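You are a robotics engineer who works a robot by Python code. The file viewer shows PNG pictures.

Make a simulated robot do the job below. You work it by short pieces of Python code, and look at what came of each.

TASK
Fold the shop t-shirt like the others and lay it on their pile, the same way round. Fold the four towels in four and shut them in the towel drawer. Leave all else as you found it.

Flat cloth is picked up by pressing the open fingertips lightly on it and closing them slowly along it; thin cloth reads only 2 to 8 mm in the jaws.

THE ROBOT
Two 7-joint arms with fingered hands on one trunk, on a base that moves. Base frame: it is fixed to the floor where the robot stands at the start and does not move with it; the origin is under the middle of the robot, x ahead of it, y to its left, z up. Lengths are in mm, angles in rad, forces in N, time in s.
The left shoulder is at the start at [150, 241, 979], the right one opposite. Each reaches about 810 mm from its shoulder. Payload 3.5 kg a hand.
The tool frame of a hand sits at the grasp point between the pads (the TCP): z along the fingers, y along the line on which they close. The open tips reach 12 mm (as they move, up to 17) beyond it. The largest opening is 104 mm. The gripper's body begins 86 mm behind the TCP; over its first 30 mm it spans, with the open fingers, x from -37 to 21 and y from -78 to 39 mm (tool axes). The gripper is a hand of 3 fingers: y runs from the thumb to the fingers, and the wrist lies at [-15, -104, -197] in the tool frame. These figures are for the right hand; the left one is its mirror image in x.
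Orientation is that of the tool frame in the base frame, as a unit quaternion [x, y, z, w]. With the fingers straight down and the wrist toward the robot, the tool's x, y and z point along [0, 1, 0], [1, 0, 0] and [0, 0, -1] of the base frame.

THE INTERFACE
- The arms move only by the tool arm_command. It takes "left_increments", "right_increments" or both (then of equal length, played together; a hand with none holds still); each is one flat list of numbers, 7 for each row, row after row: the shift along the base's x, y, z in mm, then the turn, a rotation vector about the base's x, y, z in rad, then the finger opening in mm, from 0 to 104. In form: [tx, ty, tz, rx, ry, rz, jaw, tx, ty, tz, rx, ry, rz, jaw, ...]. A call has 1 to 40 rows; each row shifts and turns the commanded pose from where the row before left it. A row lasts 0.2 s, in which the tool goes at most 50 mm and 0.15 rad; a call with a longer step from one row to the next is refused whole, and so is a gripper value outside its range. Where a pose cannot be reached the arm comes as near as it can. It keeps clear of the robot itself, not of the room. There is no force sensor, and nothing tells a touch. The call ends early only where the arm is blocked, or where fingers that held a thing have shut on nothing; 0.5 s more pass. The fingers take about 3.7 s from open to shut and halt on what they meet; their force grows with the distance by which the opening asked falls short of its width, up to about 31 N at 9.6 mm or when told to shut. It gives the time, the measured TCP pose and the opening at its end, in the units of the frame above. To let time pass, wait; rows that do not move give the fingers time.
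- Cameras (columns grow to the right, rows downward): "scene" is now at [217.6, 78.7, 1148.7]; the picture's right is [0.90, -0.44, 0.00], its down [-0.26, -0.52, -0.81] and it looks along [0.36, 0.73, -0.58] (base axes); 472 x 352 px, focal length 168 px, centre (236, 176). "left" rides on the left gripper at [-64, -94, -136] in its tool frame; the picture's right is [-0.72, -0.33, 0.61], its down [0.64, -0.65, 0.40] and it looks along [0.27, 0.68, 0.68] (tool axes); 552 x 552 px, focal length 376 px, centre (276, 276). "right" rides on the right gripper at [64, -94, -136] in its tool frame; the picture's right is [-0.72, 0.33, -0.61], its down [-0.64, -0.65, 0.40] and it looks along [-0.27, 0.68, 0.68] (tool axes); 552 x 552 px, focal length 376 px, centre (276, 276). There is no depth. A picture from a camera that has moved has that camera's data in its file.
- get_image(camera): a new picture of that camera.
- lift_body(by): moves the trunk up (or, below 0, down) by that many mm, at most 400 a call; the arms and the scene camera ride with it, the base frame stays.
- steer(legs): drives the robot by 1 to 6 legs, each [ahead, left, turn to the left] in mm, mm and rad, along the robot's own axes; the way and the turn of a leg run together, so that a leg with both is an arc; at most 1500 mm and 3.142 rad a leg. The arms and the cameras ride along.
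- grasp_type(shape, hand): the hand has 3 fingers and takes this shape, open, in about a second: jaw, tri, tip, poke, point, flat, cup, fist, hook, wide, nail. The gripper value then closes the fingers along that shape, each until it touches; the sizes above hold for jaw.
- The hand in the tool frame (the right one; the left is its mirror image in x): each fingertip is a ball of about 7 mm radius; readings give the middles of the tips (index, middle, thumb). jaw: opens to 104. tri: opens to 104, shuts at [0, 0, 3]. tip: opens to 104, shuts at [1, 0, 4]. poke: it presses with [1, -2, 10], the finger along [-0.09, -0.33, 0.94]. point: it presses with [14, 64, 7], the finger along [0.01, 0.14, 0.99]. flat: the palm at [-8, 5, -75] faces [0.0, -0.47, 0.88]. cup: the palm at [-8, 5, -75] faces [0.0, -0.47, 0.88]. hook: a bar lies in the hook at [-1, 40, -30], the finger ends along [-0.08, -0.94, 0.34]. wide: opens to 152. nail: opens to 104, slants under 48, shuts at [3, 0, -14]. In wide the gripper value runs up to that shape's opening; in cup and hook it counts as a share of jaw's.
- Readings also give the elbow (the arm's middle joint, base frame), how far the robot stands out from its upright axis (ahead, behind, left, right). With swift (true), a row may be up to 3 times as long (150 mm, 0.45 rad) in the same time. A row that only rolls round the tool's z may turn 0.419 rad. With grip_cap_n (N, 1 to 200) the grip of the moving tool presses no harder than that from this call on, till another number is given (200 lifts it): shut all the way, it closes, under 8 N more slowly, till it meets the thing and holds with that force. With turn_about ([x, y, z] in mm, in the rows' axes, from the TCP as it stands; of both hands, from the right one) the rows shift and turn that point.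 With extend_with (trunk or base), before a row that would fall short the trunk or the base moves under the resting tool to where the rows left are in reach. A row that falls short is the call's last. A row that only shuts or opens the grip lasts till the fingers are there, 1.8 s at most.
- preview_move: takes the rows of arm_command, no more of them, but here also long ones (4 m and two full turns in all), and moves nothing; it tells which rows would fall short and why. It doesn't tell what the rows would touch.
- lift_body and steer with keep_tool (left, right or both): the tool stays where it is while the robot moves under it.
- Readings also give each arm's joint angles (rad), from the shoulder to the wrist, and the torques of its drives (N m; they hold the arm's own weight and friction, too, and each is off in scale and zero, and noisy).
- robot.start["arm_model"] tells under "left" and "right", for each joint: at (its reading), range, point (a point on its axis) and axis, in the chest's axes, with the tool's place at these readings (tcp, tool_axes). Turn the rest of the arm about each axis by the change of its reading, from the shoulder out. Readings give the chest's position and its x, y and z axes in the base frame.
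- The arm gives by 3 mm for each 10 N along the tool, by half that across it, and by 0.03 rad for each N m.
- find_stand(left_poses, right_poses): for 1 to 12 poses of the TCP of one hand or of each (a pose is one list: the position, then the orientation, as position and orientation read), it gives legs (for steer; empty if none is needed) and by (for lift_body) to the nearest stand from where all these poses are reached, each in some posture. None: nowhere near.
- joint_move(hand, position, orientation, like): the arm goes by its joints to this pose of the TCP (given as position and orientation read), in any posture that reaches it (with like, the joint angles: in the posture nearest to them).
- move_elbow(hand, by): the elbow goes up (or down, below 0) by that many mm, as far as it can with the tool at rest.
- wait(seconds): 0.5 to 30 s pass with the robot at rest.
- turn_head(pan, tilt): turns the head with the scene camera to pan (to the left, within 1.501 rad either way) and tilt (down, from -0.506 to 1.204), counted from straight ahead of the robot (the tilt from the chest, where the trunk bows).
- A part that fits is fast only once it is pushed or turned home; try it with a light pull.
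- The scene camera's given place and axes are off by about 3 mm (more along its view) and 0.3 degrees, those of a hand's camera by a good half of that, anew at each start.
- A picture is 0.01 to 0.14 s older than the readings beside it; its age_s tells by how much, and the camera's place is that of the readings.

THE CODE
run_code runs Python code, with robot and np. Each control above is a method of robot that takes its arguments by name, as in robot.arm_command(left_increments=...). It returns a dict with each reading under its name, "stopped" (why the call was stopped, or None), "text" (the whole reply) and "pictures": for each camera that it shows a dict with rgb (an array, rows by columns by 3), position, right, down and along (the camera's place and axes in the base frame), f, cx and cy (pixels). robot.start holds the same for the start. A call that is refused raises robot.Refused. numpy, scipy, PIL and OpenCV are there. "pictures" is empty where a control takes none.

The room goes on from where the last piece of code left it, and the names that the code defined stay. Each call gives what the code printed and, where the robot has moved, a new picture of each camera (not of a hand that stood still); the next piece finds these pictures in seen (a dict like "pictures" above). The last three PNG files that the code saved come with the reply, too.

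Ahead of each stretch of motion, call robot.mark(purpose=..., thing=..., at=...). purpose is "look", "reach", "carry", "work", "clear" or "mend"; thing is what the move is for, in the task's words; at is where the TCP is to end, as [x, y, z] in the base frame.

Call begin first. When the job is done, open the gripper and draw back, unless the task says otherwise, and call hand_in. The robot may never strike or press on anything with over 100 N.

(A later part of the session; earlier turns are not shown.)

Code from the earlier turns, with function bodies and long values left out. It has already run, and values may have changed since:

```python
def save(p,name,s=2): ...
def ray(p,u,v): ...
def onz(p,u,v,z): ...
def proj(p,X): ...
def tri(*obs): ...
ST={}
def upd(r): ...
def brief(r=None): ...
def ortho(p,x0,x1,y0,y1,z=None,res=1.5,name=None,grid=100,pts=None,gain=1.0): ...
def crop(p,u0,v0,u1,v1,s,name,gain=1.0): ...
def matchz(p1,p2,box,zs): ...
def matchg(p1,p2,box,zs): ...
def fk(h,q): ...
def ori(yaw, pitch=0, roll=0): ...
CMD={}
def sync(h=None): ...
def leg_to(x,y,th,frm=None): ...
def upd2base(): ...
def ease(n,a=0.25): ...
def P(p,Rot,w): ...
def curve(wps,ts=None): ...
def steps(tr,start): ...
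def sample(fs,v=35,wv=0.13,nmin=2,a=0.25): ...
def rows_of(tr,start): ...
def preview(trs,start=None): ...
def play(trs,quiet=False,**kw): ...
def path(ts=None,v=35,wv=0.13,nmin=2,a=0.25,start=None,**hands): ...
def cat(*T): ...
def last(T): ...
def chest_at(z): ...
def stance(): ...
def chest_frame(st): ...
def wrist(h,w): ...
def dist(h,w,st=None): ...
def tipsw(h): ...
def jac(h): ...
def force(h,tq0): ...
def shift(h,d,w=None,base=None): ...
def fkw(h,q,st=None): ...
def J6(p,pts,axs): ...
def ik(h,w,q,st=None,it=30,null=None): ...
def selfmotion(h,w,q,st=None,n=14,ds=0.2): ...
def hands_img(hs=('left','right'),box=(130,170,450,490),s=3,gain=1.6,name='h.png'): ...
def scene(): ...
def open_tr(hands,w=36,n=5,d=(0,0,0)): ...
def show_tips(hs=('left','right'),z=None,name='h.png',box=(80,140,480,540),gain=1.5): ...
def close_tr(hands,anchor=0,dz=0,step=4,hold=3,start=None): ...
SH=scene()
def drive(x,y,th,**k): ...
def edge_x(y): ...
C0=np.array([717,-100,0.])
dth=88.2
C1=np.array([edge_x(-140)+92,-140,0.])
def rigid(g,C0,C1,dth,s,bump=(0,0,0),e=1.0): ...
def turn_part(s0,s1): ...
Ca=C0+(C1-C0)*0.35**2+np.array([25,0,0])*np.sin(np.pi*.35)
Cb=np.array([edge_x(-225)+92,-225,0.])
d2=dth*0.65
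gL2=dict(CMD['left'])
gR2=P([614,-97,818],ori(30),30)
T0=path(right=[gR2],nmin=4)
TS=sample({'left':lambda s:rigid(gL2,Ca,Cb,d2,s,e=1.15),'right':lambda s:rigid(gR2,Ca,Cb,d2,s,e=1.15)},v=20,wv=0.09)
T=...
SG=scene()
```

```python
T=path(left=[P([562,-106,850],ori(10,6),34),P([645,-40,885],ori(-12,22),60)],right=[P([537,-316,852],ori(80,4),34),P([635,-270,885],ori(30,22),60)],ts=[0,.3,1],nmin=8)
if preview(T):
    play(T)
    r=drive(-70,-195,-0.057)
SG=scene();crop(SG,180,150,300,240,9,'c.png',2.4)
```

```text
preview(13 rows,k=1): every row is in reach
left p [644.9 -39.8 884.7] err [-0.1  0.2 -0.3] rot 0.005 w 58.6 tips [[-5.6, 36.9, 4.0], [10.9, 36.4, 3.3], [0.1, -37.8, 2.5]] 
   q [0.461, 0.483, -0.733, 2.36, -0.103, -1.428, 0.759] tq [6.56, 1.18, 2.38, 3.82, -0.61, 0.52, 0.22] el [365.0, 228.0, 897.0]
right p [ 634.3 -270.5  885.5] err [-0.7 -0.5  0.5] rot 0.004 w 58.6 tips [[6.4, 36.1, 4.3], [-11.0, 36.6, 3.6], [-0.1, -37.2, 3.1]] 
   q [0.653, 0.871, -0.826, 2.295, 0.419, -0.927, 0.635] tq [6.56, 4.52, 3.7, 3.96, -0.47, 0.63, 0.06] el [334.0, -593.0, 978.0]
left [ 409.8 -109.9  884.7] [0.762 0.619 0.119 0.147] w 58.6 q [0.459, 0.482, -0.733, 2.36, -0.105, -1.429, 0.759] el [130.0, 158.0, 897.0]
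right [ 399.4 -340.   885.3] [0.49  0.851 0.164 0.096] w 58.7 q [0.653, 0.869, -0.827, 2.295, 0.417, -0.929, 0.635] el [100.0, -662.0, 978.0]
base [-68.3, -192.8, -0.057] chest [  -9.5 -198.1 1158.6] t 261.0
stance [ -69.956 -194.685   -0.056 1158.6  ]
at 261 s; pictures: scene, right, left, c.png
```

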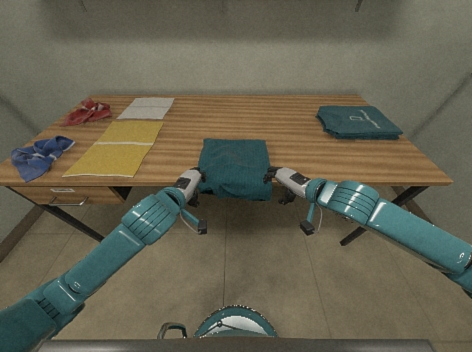

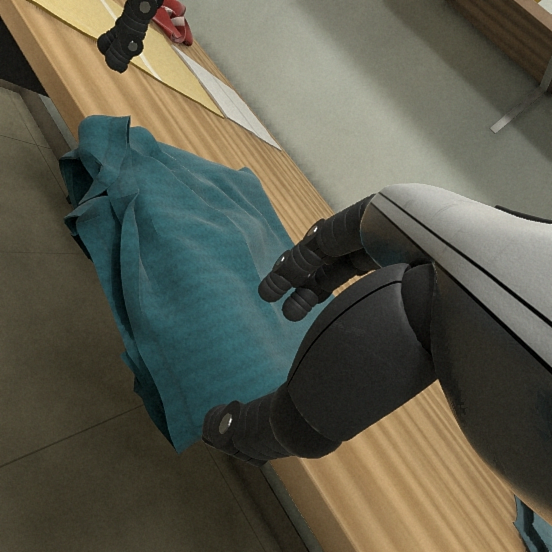

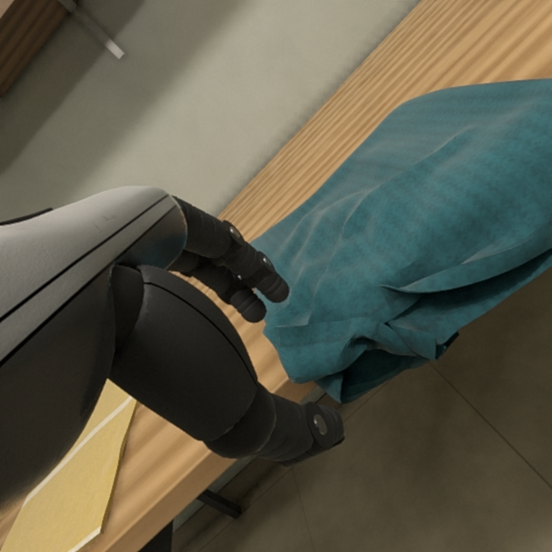

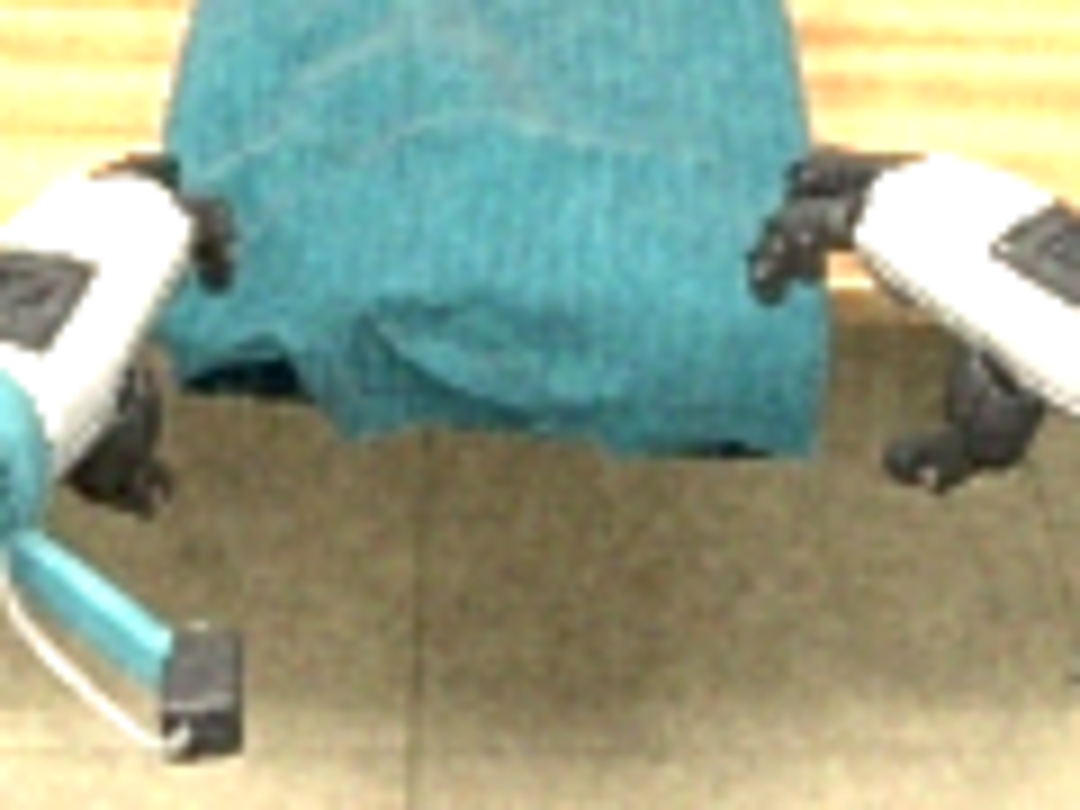

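```python
La=seen['left'];Ra=seen['right']
T=path(left=[P([385,-115,800],ori(-8,78),104)],right=[P([372,-335,800],ori(2,78),104)],nmin=10)
if preview(T): play(T)
Lb=robot.get_image(camera='left')['pictures']['left'];Rb=robot.get_image(camera='right')['pictures']['right']
crop(Lb,200,100,552,552,2,'a.png',2);crop(Rb,0,100,352,552,2,'b.png',2)
SG=scene();crop(SG,180,130,300,220,9,'c.png',2.4)
```

```text
preview(11 rows,k=1): every row is in reach
left p [ 385.3 -114.9  799.2] err [ 0.3  0.1 -0.8] rot 0.007 w 102.8 tips [[-6.3, 54.4, 3.9], [11.8, 58.4, 4.2], [0.2, -60.0, 2.3]] 
   q [0.129, 0.398, -0.969, 1.541, -2.1, -1.154, 2.279] tq [3.93, 0.38, 1.01, 4.09, -0.54, -0.64, 0.18] el [34.0, 136.0, 868.0]
right p [ 371.5 -334.6  800.4] err [-0.5  0.4  0.4] rot 0.007 w 98.8 tips [[5.8, 58.3, 2.8], [-11.3, 59.0, 4.1], [-0.1, -58.6, 1.9]] 
   q [0.066, 0.386, -0.867, 1.555, -2.19, -1.096, 2.342] tq [2.37, 1.46, 0.43, 5.62, -0.47, -0.55, 0.07] el [-20.0, -532.0, 867.0]
at 265 s; pictures: scene, right, left, a.png, b.png, c.png
```

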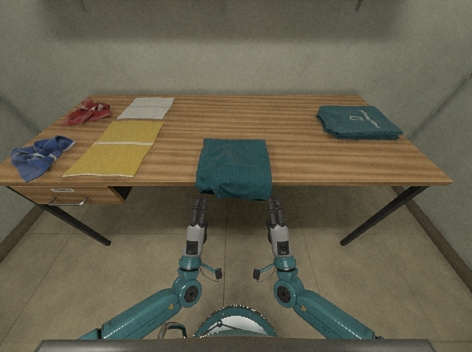

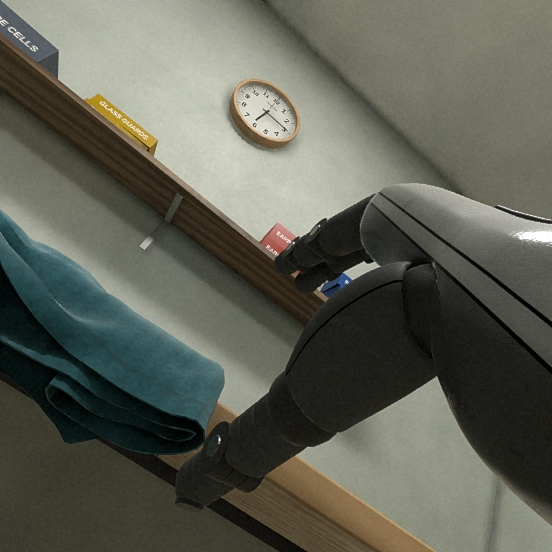

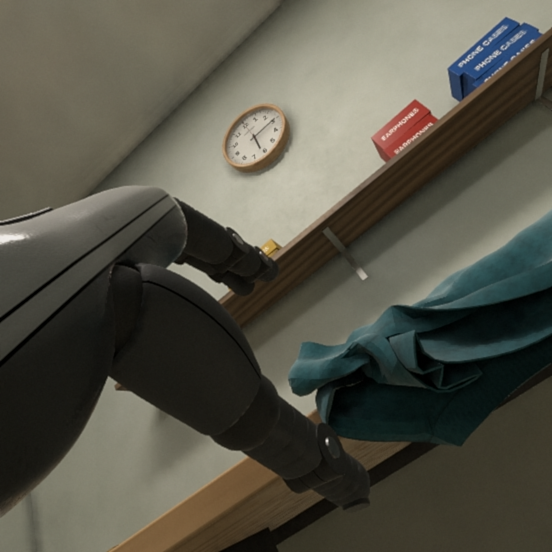

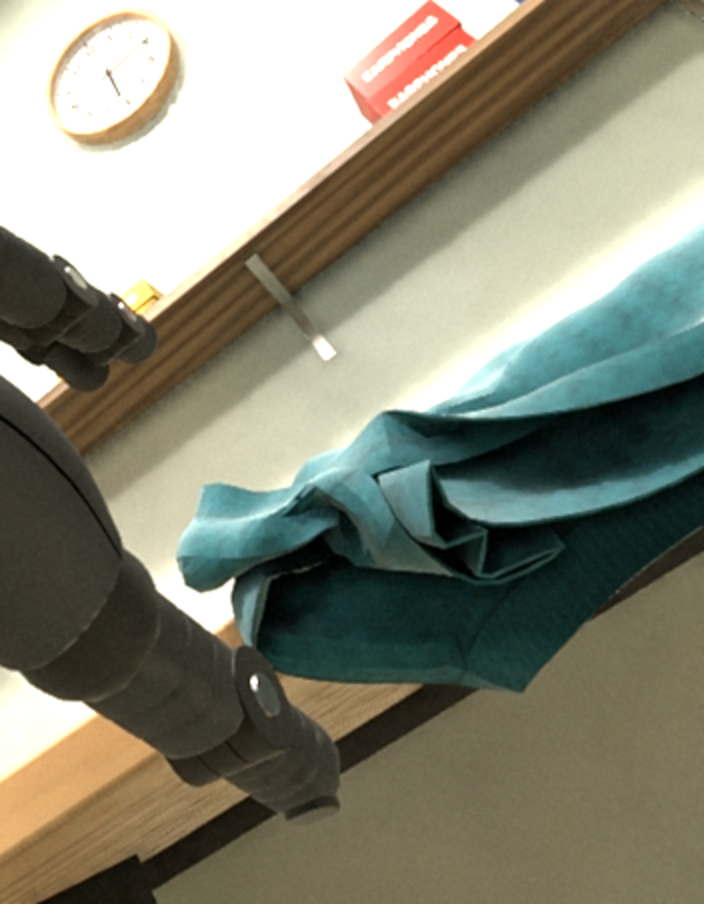

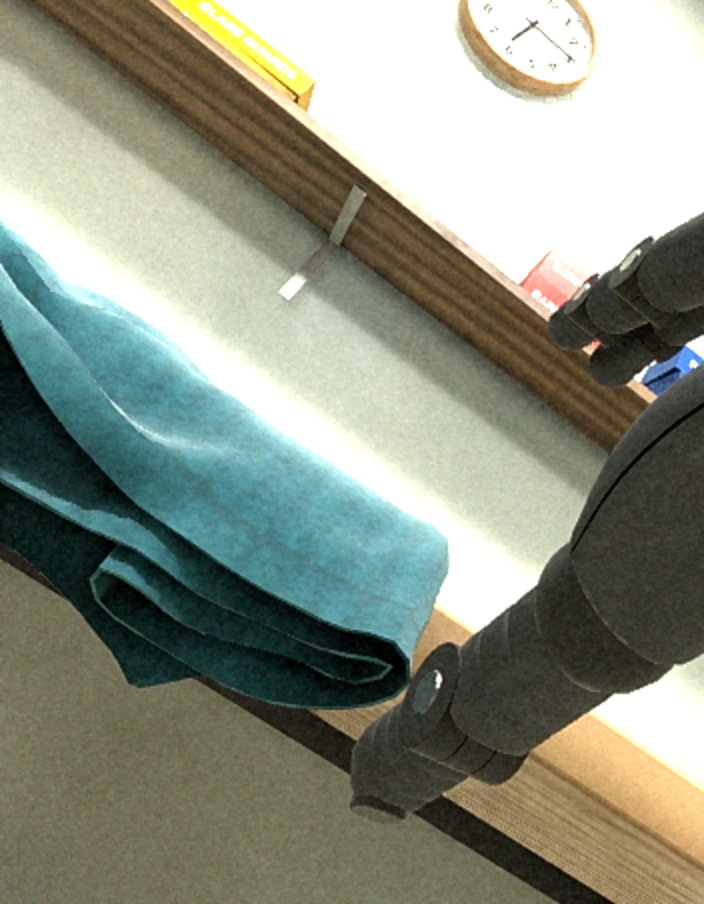

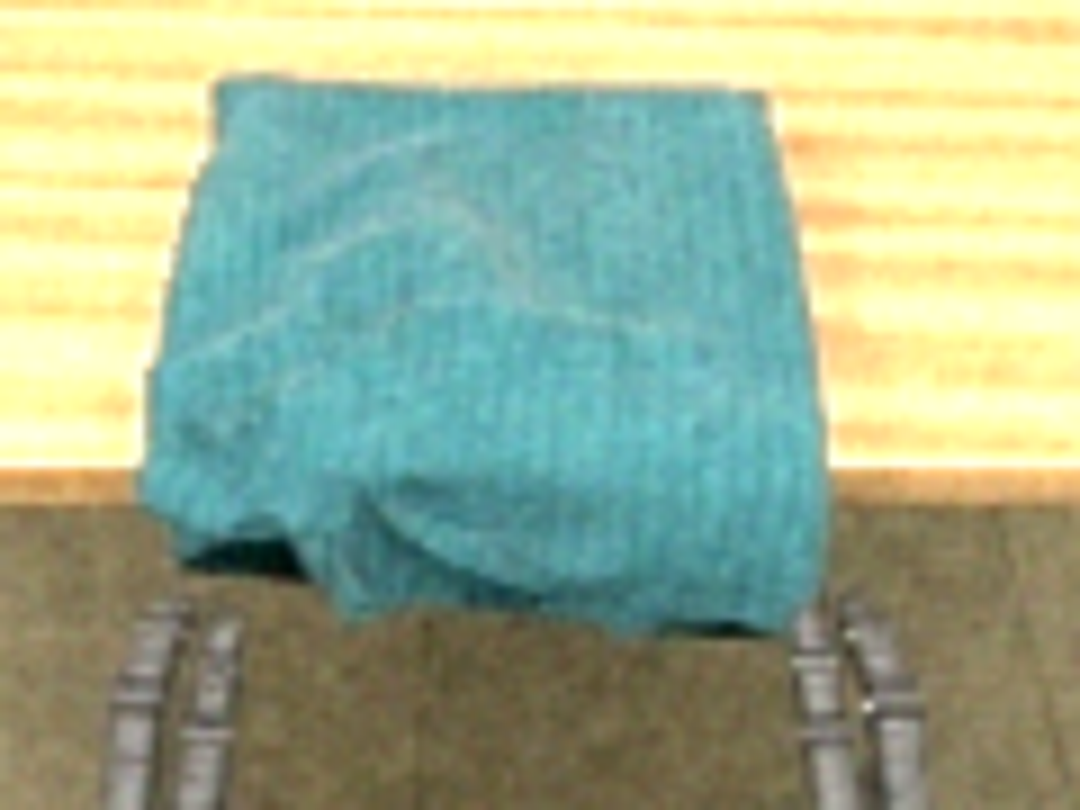

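```python
print('L shoulder',tri((Lb,332,437),(La,340,404)))
print('L collar',tri((Lb,461,446),(La,457,335)), tri((Lb,461,446),(Ra,66,220)))
print('L hem',tri((Lb,297,393),(La,297,381)),tri((Lb,301,343),(La,267,334)))
print('R hem',tri((Rb,204,432),(Ra,180,452)))
print('R collar',tri((Rb,66,443),(Ra,122,355)))
def on_front(p,u,v):
    d=ray(p,u,v);o=np.array(p['position']);t=(524.5+0.0597*o[1]-o[0])/(d[0]-0.0597*d[1]);return o+t*d
print('edge top',on_front(Rb,219,404).round(1),on_front(Rb,400,540).round(1),'edge bottom',on_front(Rb,265,477).round(1),on_front(Rb,352,539).round(1))
print('L',on_front(Lb,200,487).round(1),on_front(Lb,200,523).round(1),'side edge',on_front(Lb,316,395).round(),on_front(Rb,222,395).round())
```

```text
L shoulder (array([487.4, -84.4, 773. ]), [array([-0.4,  0.2]), array([ 0.2, -0.3])])
L collar (array([ 488.9, -167.4,  734.7]), [array([ 22. , -22.1]), array([-13.6,  18.7])]) (array([ 477.7, -140.5,  740.5]), [array([-25.4,  -6.7]), array([-0. , 14.6])])
L hem (array([493.1, -76.1, 811.7]), [array([ 0., -0.]), array([-0.,  0.])]) (array([510.2, -89.8, 848.7]), [array([-4.3,  2.4]), array([ 3.4, -4.2])])
R hem (array([ 438. , -354.3,  767. ]), [array([1.1, 1.2]), array([-0.2, -1.4])])
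R collar (array([ 459.6, -282.5,  734.9]), [array([-14.8, -26.5]), array([ 3.2, 20.2])])
edge top [ 502.1 -374.7  798.5] [ 490.2 -574.4  790.3] edge bottom [ 498.5 -435.1  773.4] [ 493.  -527.3  770.4]
L [527.4  48.5 802.4] [528.1  59.6 778.9] side edge [520. -81. 809.] [ 502. -373.  805.]
at 265 s; pictures: none, as the robot has not moved
```

```python
def gpose(y,off,z,yaw,pitch,w): return P([edge_x(y)-off,y,z],ori(yaw,pitch),w)
T1=path(left=[gpose(-125,60,794,-10,84,104),gpose(-126,16,796,-10,84,104)],right=[gpose(-331,60,792,4,84,104),gpose(-331,17,794,4,84,104)],v=25)
l=last(T1)
ws=list(np.linspace(104,12,18)[1:])+[6,0,0,0]
T2={h:[P(l[h]['p']+[0,0,(804-l[h]['p'][2])*min(1,(i+1)/16)],l[h]['R'],w) for i,w in enumerate(ws)] for h in l}
if preview(cat(T1,T2)):
    play(T1)
    hands_img(box=(100,180,472,552),gain=2,name='b.png')
```

```text
preview(29 rows,k=1): every row is in reach
left p [ 501.4 -126.3  795.4] err [ 0.4 -0.3 -0.6] rot 0.005 w 102.8 tips [[-6.3, 54.4, 3.9], [11.8, 58.4, 4.2], [0.2, -60.0, 2.3]] 
   q [0.476, 0.227, -1.0, 1.019, -2.145, -1.213, 2.578] tq [7.22, -0.4, 1.71, 3.93, -0.34, -0.64, 0.15] el [131.0, 79.0, 875.0]
right p [ 487.3 -331.2  794.6] err [-0.4 -0.2  0.6] rot 0.005 w 98.8 tips [[5.8, 58.3, 2.8], [-11.3, 59.0, 4.1], [-0.1, -58.6, 1.9]] 
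   q [0.438, 0.218, -0.92, 1.025, -2.234, -1.182, 2.62] tq [6.9, -0.46, 1.1, 4.8, -0.28, -0.6, 0.06] el [90.0, -488.0, 871.0]
at 267 s; pictures: scene, right, left, b.png
```

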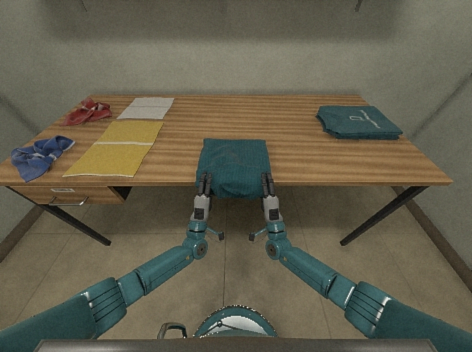

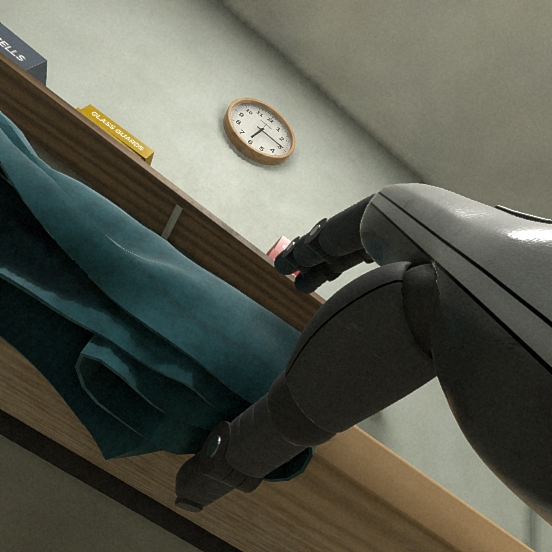

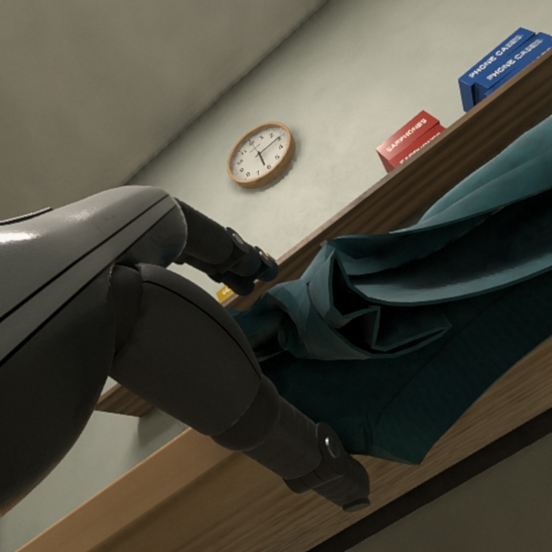

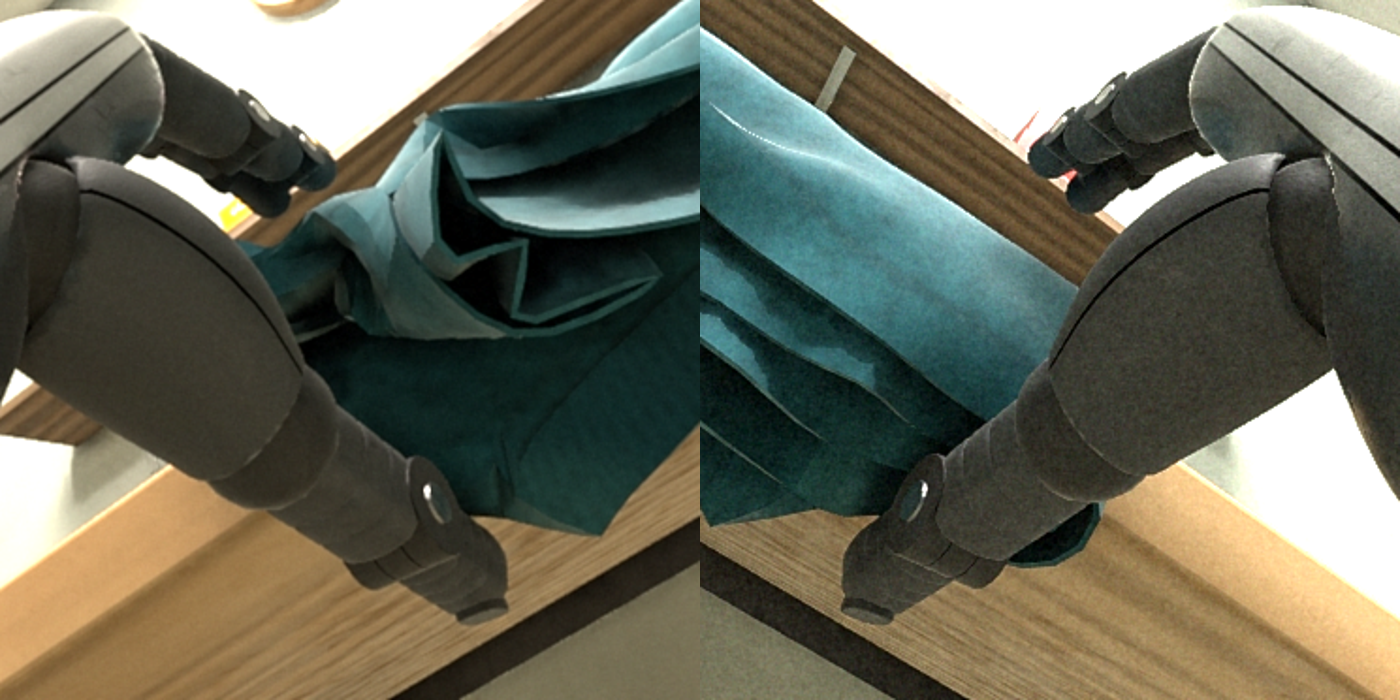

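```python
Lc=seen['left'];Rc=seen['right']
print('L collar pt',tri((Lb,461,446),(Lc,419,464)),'junction',tri((Lb,433,441),(Lc,371,457)))
print('L flap tip',tri((Lb,481,373),(Lc,452,326)))
print('R collar pt',tri((Rb,66,443),(Rc,107,459)),'R flap',tri((Rb,45,390),(Rc,76,362)),'R hem corner',tri((Rb,204,432),(Rc,312,455)))
print(tipsw('left').round(),tipsw('right').round())
```

```text
L collar pt (array([ 497.9, -149.4,  730.9]), [array([-0.1,  0. ]), array([ 0.1, -0.1])]) junction (array([ 495.7, -136.9,  740.4]), [array([-0.3,  1.1]), array([ 0.7, -1.9])])
L flap tip (array([ 473.3, -183.7,  756.2]), [array([ 0.4, -0.2]), array([-0.8,  0.3])])
R collar pt (array([ 484.2, -299.3,  727.4]), [array([0. , 0.2]), array([-0.1, -0.2])]) R flap (array([ 472.1, -271.6,  744.1]), [array([1.1, 0.5]), array([-1.9, -0.9])]) R hem corner (array([ 487.6, -372.7,  771.3]), [array([0.2, 5.5]), array([-1.7, -8.7])])
[[ 510. -134.  849.]
 [ 514. -117.  853.]
 [ 497. -125.  735.]] [[ 496. -325.  852.]
 [ 498. -342.  853.]
 [ 483. -332.  736.]]
at 267 s; pictures: none, as the robot has not moved
```

```python
def scoop(y,yaw,x0):
    return [gpose(y,x0,777,yaw,84,104),gpose(y,-6,777,yaw,84,104),gpose(y,-6,786,yaw,84,66),gpose(y,16,793,yaw,84,54)]
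def hold_rows(wps,ns,start):
    out=[];a=start
    for b,n in zip(wps,ns):
        f=curve([a,b]);out+=[f((i+1)/n) for i in range(n)];a=b
    return out
T1={'left':hold_rows(scoop(-124,-10,16),[2,3,8,4],CMD['left']),'right':hold_rows(scoop(-331,4,17),[2,3,8,4],CMD['right'])}
l=last(T1)
ws=list(np.linspace(54,12,10)[1:])+[6,0,0,0]
T2={h:[P(l[h]['p']+[0,0,(804-l[h]['p'][2])*min(1,(i+1)/9)],l[h]['R'],w) for i,w in enumerate(ws)] for h in l}
if preview(cat(T1,T2)): play(cat(T1,T2),grip_cap_n=22)
hands_img(box=(100,180,472,552),gain=2,name='b.png')
SG=scene();crop(SG,180,130,300,220,9,'c.png',2.4)
```

```text
preview(30 rows,k=1): every row is in reach
left p [ 501.3 -124.   802.9] err [ 0.2  0.  -1.1] rot 0.002 w 11.7 tips [[-5.5, 12.4, 3.3], [10.4, 13.3, 2.6], [0.1, -5.5, 0.7]] 
   q [0.461, 0.243, -0.972, 1.072, -2.155, -1.183, 2.564] tq [7.67, -0.6, 1.59, 3.44, -0.19, -0.62, 0.11] el [127.0, 84.0, 874.0]
right p [ 487.8 -330.8  804.2] err [-0.9  0.2  0.2] rot 0.005 w 10.5 tips [[6.1, 10.9, 2.8], [-11.3, 11.4, 3.2], [0.7, -6.9, 1.7]] 
   q [0.421, 0.229, -0.888, 1.087, -2.244, -1.141, 2.597] tq [6.01, 0.39, 1.24, 4.14, -0.09, -0.45, 0.04] el [85.0, -491.0, 870.0]
at 274 s; pictures: scene, right, left, b.png, c.png
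```

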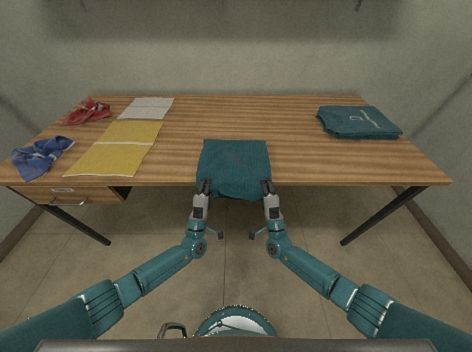

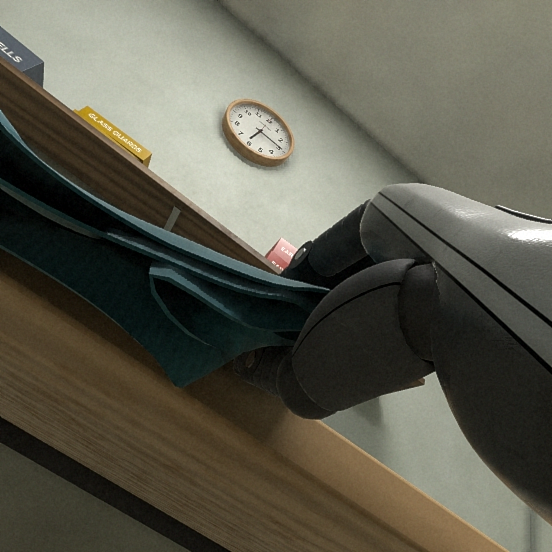

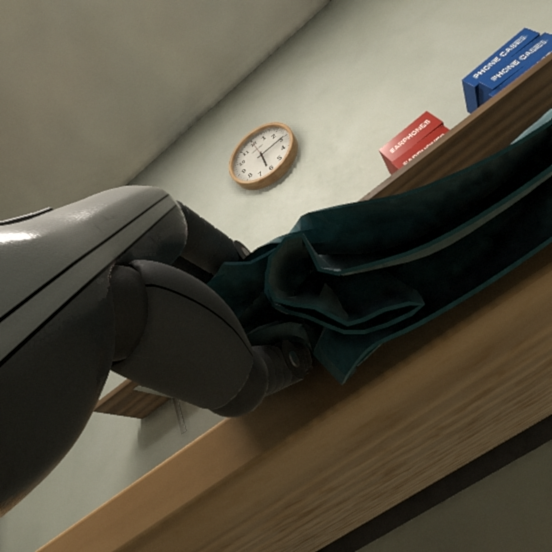

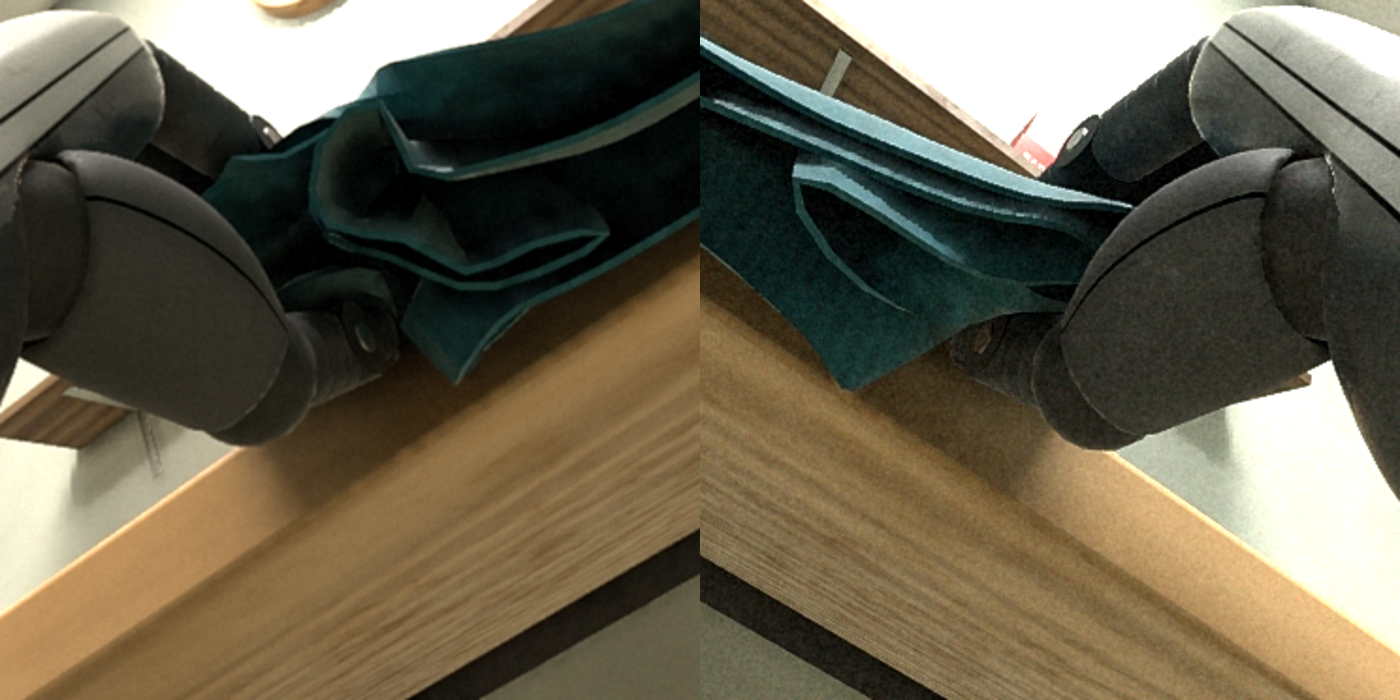

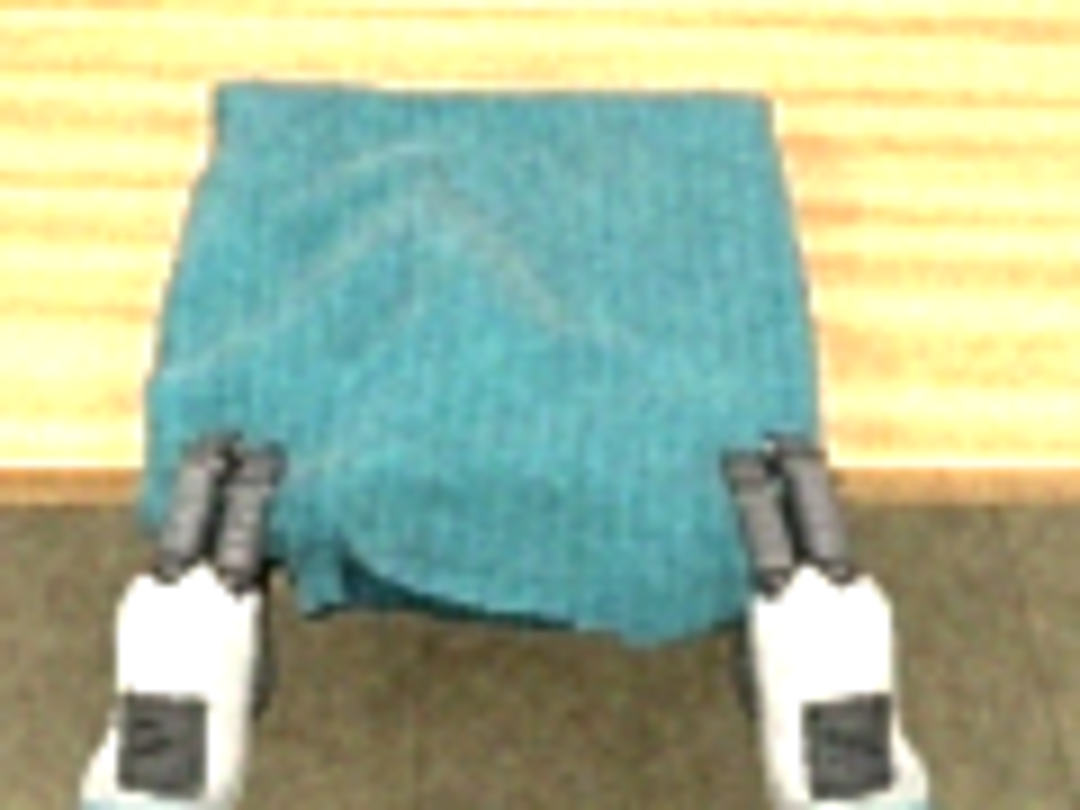

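```python
robot.mark(purpose='carry',thing='folded t-shirt to its pile',at=[985,-775,855])
def pair(x,z,pitch,half=104.5,yc=-227.5,th=-0.0597,yo=6):
    c=np.array([x,yc+(x-495)*th,z]);lat=np.array([-np.sin(th),np.cos(th),0]);d=np.degrees(th)
    return P(c+half*lat,ori(d-yo,pitch),0),P(c-half*lat,ori(d+yo,pitch),0)
W=[pair(505,860,72),pair(550,980,45),pair(585,1080,22,half=106),pair(560,1170,8,half=106)]
T=path(left=[w[0] for w in W],right=[w[1] for w in W],v=32)
if preview(T): play(T)
SG=scene();save(SG,'a.png',3)
for uv in((1290,480),(1416,625),(1135,735),(1370,878)): print(onz(SH,uv[0]/3,uv[1]/3,760).round(),onz(SH,uv[0]/3,uv[1]/3,0).round())
```

```text
preview(23 rows,k=1): every row is in reach
left p [ 567.1 -124.7 1169.3] err [ 0.8  0.9 -0.7] rot 0.006 w 7.2 tips [[-7.4, 11.0, 2.6], [10.9, 9.8, 3.1], [-2.1, -7.6, 1.8]] 
   q [1.67, 0.23, -0.717, 1.412, 0.686, -1.791, 0.607] tq [15.18, -0.31, 4.14, 1.48, -0.41, 0.39, 0.08] el [325.0, 75.0, 1155.0]
right p [ 552.9 -336.9 1169.8] err [-0.8  0.3 -0.2] rot 0.006 w 5.0 tips [[3.2, 9.0, 4.1], [-11.2, 9.0, 3.2], [1.3, -9.1, 2.1]] 
   q [1.646, 0.218, -0.679, 1.435, 0.648, -1.813, 0.592] tq [13.03, 1.05, 3.38, 2.2, -0.54, 0.5, 0.05] el [292.0, -504.0, 1149.0]
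[ -574. -1818.   760.] [-1859. -3680.     0.]
[ -484. -1300.   760.] [-1651. -2471.     0.]
[   1. -941.  760.] [ -521. -1637.     0.]
[-166. -830.  760.] [ -909. -1377.     0.]
at 279 s; pictures: scene, right, left, a.png
```

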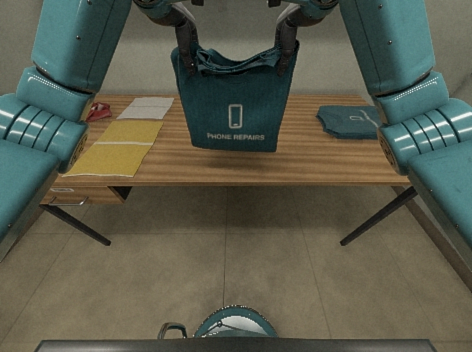

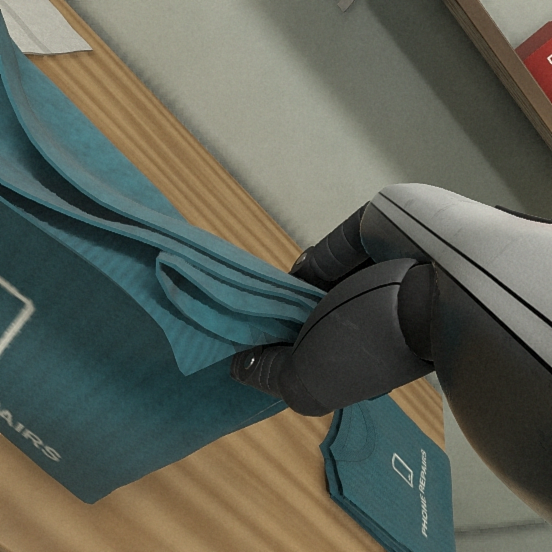

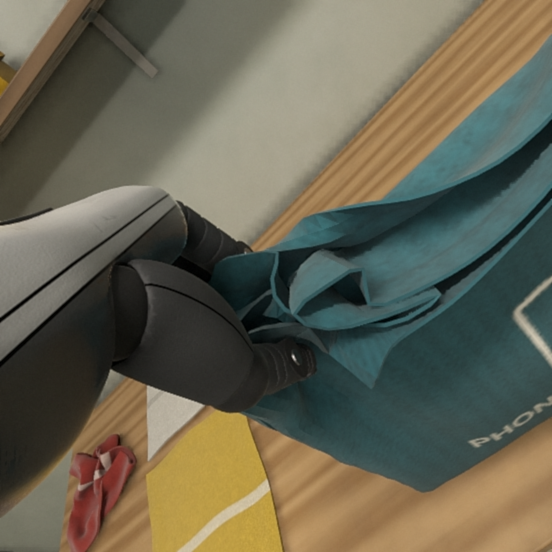

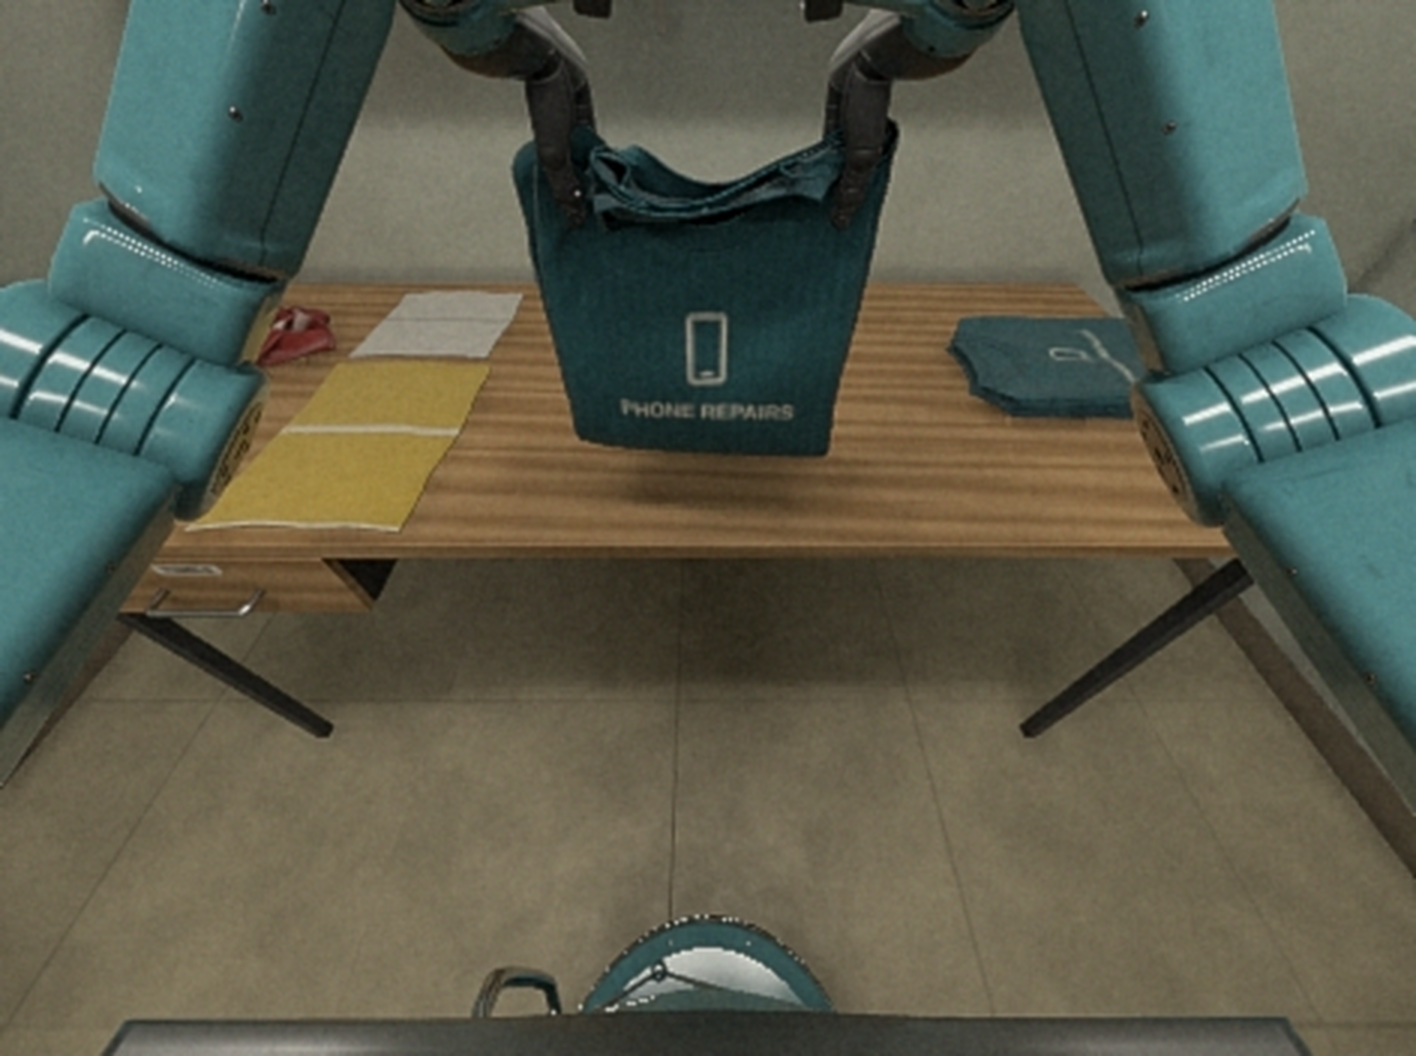

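```python
import inspect
print(stance()); brief()
p=scene()
save(p['rgb'],'s0.png') if False else None
crop(p,0,0,472,352,2,'s0.png',1.0)
```

```text
[ -70.203 -194.777   -0.056 1158.   ]
left [ 567.1 -124.7 1169.3] [0.76  0.647 0.043 0.052] w 7.2 q [1.67, 0.23, -0.717, 1.412, 0.686, -1.791, 0.607] el [325.0, 75.0, 1155.0]
right [ 552.9 -336.9 1169.8] [0.688 0.722 0.053 0.049] w 5.0 q [1.646, 0.218, -0.679, 1.435, 0.648, -1.813, 0.592] el [292.0, -504.0, 1149.0]
base [-72.1, -195.8, -0.053] chest [  -9.5 -198.2 1158. ] t 278.9
at 280 s; pictures: s0.png
```

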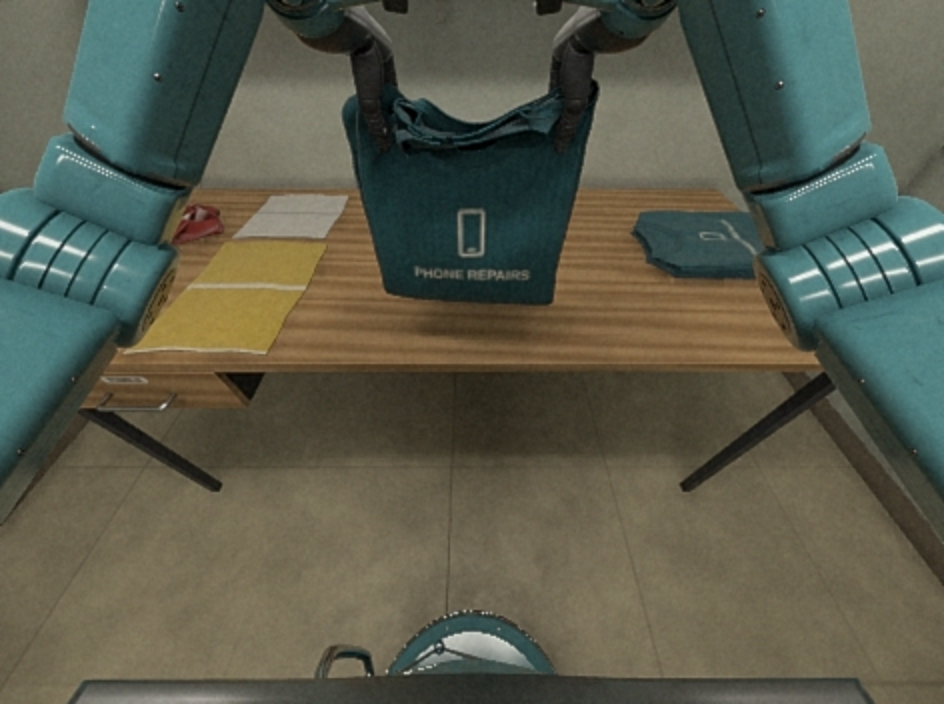

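```python
robot.mark(purpose="carry", thing="folded t-shirt to its pile", at=[870,-800,1170])
st=stance()
l1=leg_to(60,-1000,0.7)
l2=leg_to(270,-1400,1.514,frm=[60,-1000,0.7])
print(l1,l2)
r=robot.steer(legs=[list(map(float,l1)),list(map(float,l2))])
upd(r); sync(); print(r['stopped']); print(r['text'][:1500]); print(stance())
```

```text
[-133.5292906519025, -823.8030827397747, 0.753] [-271.2278081010821, -377.07895825066305, 0.8140000000000001]
None
t: 287.3
left_position: [200.0, -760.2, 1169.0]
left_orientation: [0.087, 0.994, 0.067, 0.007]
left_gripper_width: 6.9
left_shape: jaw
left_fingertips: [[-7.4, 11.0, 2.6], [12.2, 10.8, 3.1], [1.4, -7.3, 2.0]]
left_joint angles: [1.669, 0.23, -0.717, 1.414, 0.686, -1.792, 0.607]
left_joint torques: [15.52, 0.08, 3.91, 1.5, -0.53, 0.42, 0.12]
left_elbow: [-2.0, -1000.0, 1155.0]
right_position: [411.5, -776.3, 1169.8]
right_orientation: [-0.018, 0.997, 0.072, -0.002]
right_gripper_width: 4.7
right_shape: jaw
right_fingertips: [[3.4, 10.0, 4.5], [-11.2, 7.5, 3.2], [4.4, -8.9, 1.9]]
right_joint angles: [1.646, 0.218, -0.679, 1.435, 0.646, -1.813, 0.592]
right_joint torques: [13.57, 0.91, 3.35, 2.39, -0.51, 0.49, 0.04]
right_elbow: [575.0, -1038.0, 1149.0]
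trunk travel left (down, up): [-252.0, 502.0]
robot x, y, heading: [262.2, -1398.5, 1.503]
stands out: [680.0, 240.0, 360.0, 360.0]
chest position: [266.5, -1337.2, 1158.0]
chest axes: [[0.0664, 0.9834, -0.169], [-0.9977, 0.0674, 0.0001], [0.0114, 0.1687, 0.9856]]
head pan, tilt: [0.0, 0.852]
[  262.402 -1397.861     1.503  1158.   ]
at 287 s; pictures: scene, right, left
```

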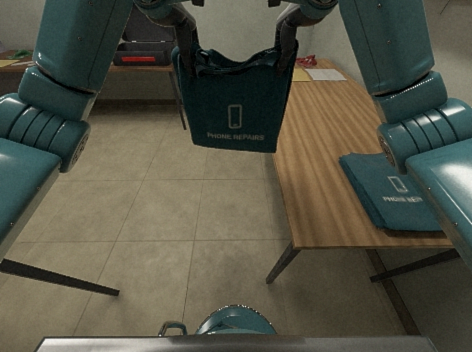

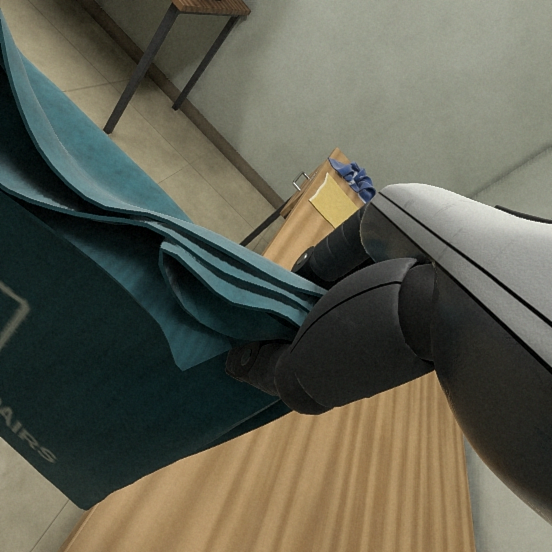

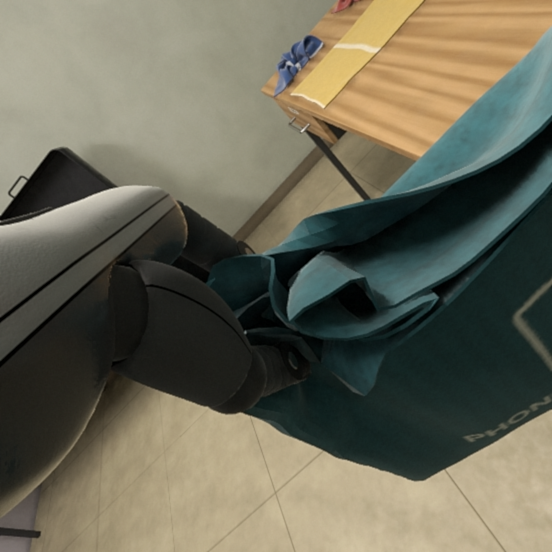

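```python
p=scene()
crop(p,236,100,472,352,4,'s0.png',1.3)
ortho(p,400,1300,-1250,-550,z=838,res=1.0,name='o.png',grid=100,gain=1.4)
for uv in [(372,250),(400,320),(412,335)]:
    print(uv,onz(p,*uv,0))
for uv in [(293,247),(450,245)]:
    print(uv,onz(p,*uv,800))
```

```text
(372, 250) [1313.638 -888.47     0.   ]
(400, 320) [ 1241.01  -1281.233     0.   ]
(412, 335) [ 1263.045 -1347.334     0.   ]
(293, 247) [  452.039 -1074.542   800.   ]
(450, 245) [  916.235 -1100.386   800.   ]
at 289 s; pictures: s0.png, o.png
```

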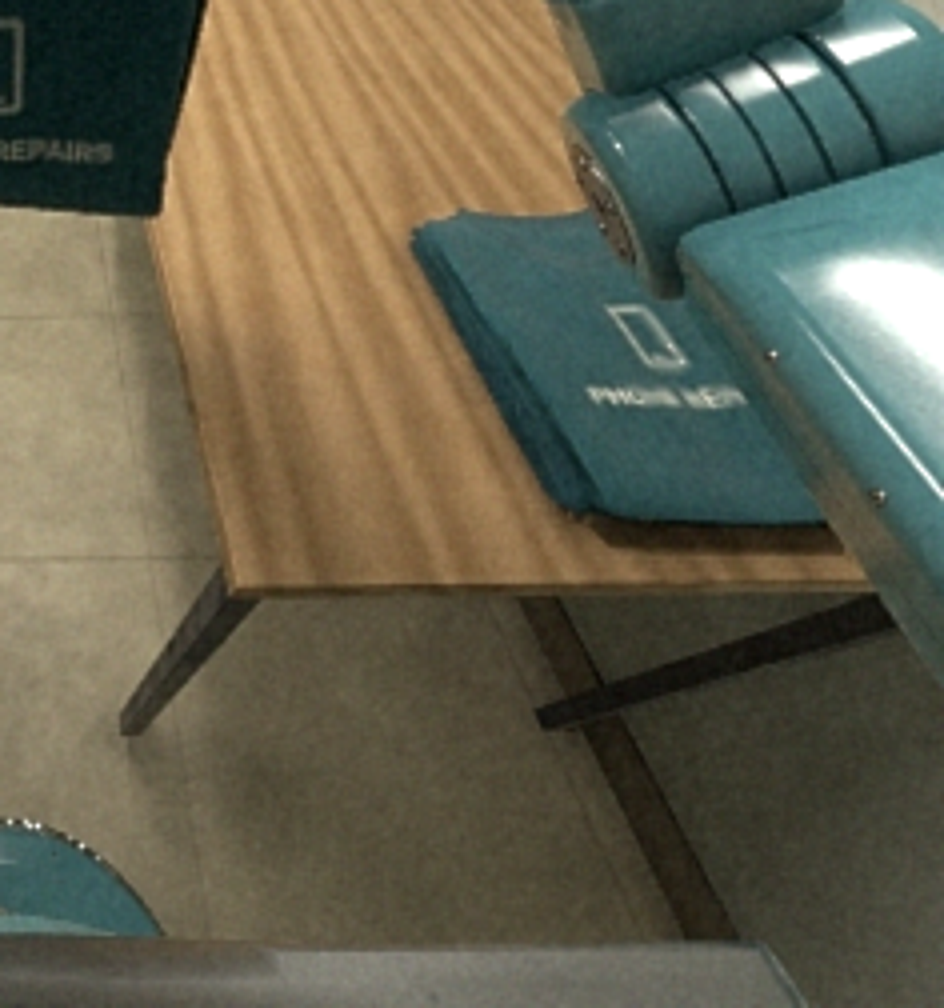

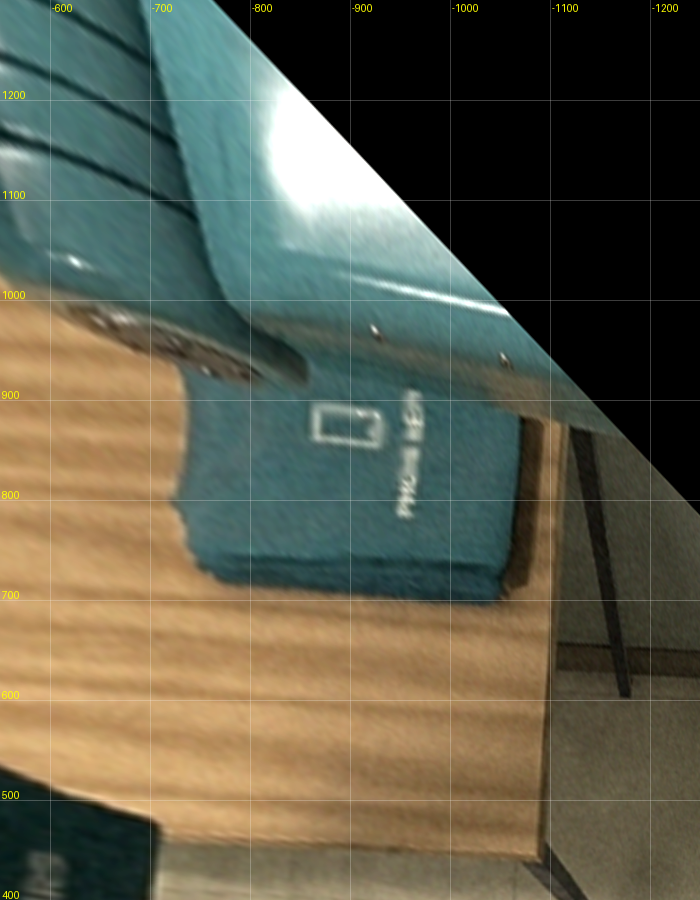

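```python
pA=p
print(onz(p,367.3,250,0),onz(p,406.7,333.7,0))
import dis
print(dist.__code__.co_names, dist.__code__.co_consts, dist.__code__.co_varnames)
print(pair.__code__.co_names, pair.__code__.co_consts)
print(CMD['left'])
th=1.514
u=np.array([np.cos(th),np.sin(th),0]); n=np.array([-np.sin(th),np.cos(th),0])  # n = left
C=np.array([866,-1060,0.])
def pp(s,z,pitch,half=106,yo=6,w=0,off=0):
    c=C+u*s+n*off
    return {'left':P(c+n*half+[0,0,z],ori(np.degrees(th)-yo,pitch),w),'right':P(c-n*half+[0,0,z],ori(np.degrees(th)+yo,pitch),w)}
for ax,ay in [(735,-1440),(760,-1440),(760,-1400)]:
  for cz in (1158,1220,1260):
    st=[ax,ay,th,cz]
    out=[]
    for s,z,pi in [(0,1135,8),(0,1110,8),(100,1080,5),(200,980,0),(275,855,-10),(275,855,-20),(340,865,-15)]:
        g=pp(s,z,pi)
        out.append((round(dist('left',g['left'],st)),round(dist('right',g['right'],st))))
    print(ax,ay,cz,out)
```

```text
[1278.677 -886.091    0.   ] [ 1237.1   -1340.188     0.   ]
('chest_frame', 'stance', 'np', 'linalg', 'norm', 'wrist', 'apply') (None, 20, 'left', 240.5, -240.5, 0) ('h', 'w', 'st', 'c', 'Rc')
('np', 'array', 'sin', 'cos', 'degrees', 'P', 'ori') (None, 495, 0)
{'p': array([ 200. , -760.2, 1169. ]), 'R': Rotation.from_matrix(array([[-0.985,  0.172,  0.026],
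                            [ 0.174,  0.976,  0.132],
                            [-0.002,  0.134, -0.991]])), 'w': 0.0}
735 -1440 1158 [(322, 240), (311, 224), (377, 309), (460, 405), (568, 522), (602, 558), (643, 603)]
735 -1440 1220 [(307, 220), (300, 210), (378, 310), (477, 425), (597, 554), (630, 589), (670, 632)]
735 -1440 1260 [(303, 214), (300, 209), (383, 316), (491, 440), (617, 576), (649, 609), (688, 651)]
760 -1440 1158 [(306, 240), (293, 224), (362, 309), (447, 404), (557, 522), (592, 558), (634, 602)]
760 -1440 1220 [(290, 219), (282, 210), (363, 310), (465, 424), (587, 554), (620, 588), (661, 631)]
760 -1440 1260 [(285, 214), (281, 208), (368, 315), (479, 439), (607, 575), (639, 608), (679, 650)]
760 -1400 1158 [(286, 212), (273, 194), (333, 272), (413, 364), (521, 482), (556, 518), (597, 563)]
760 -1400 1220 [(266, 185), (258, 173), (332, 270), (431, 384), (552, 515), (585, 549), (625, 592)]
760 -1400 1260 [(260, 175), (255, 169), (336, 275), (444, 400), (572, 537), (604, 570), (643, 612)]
at 289 s; pictures: none, as the robot has not moved
```

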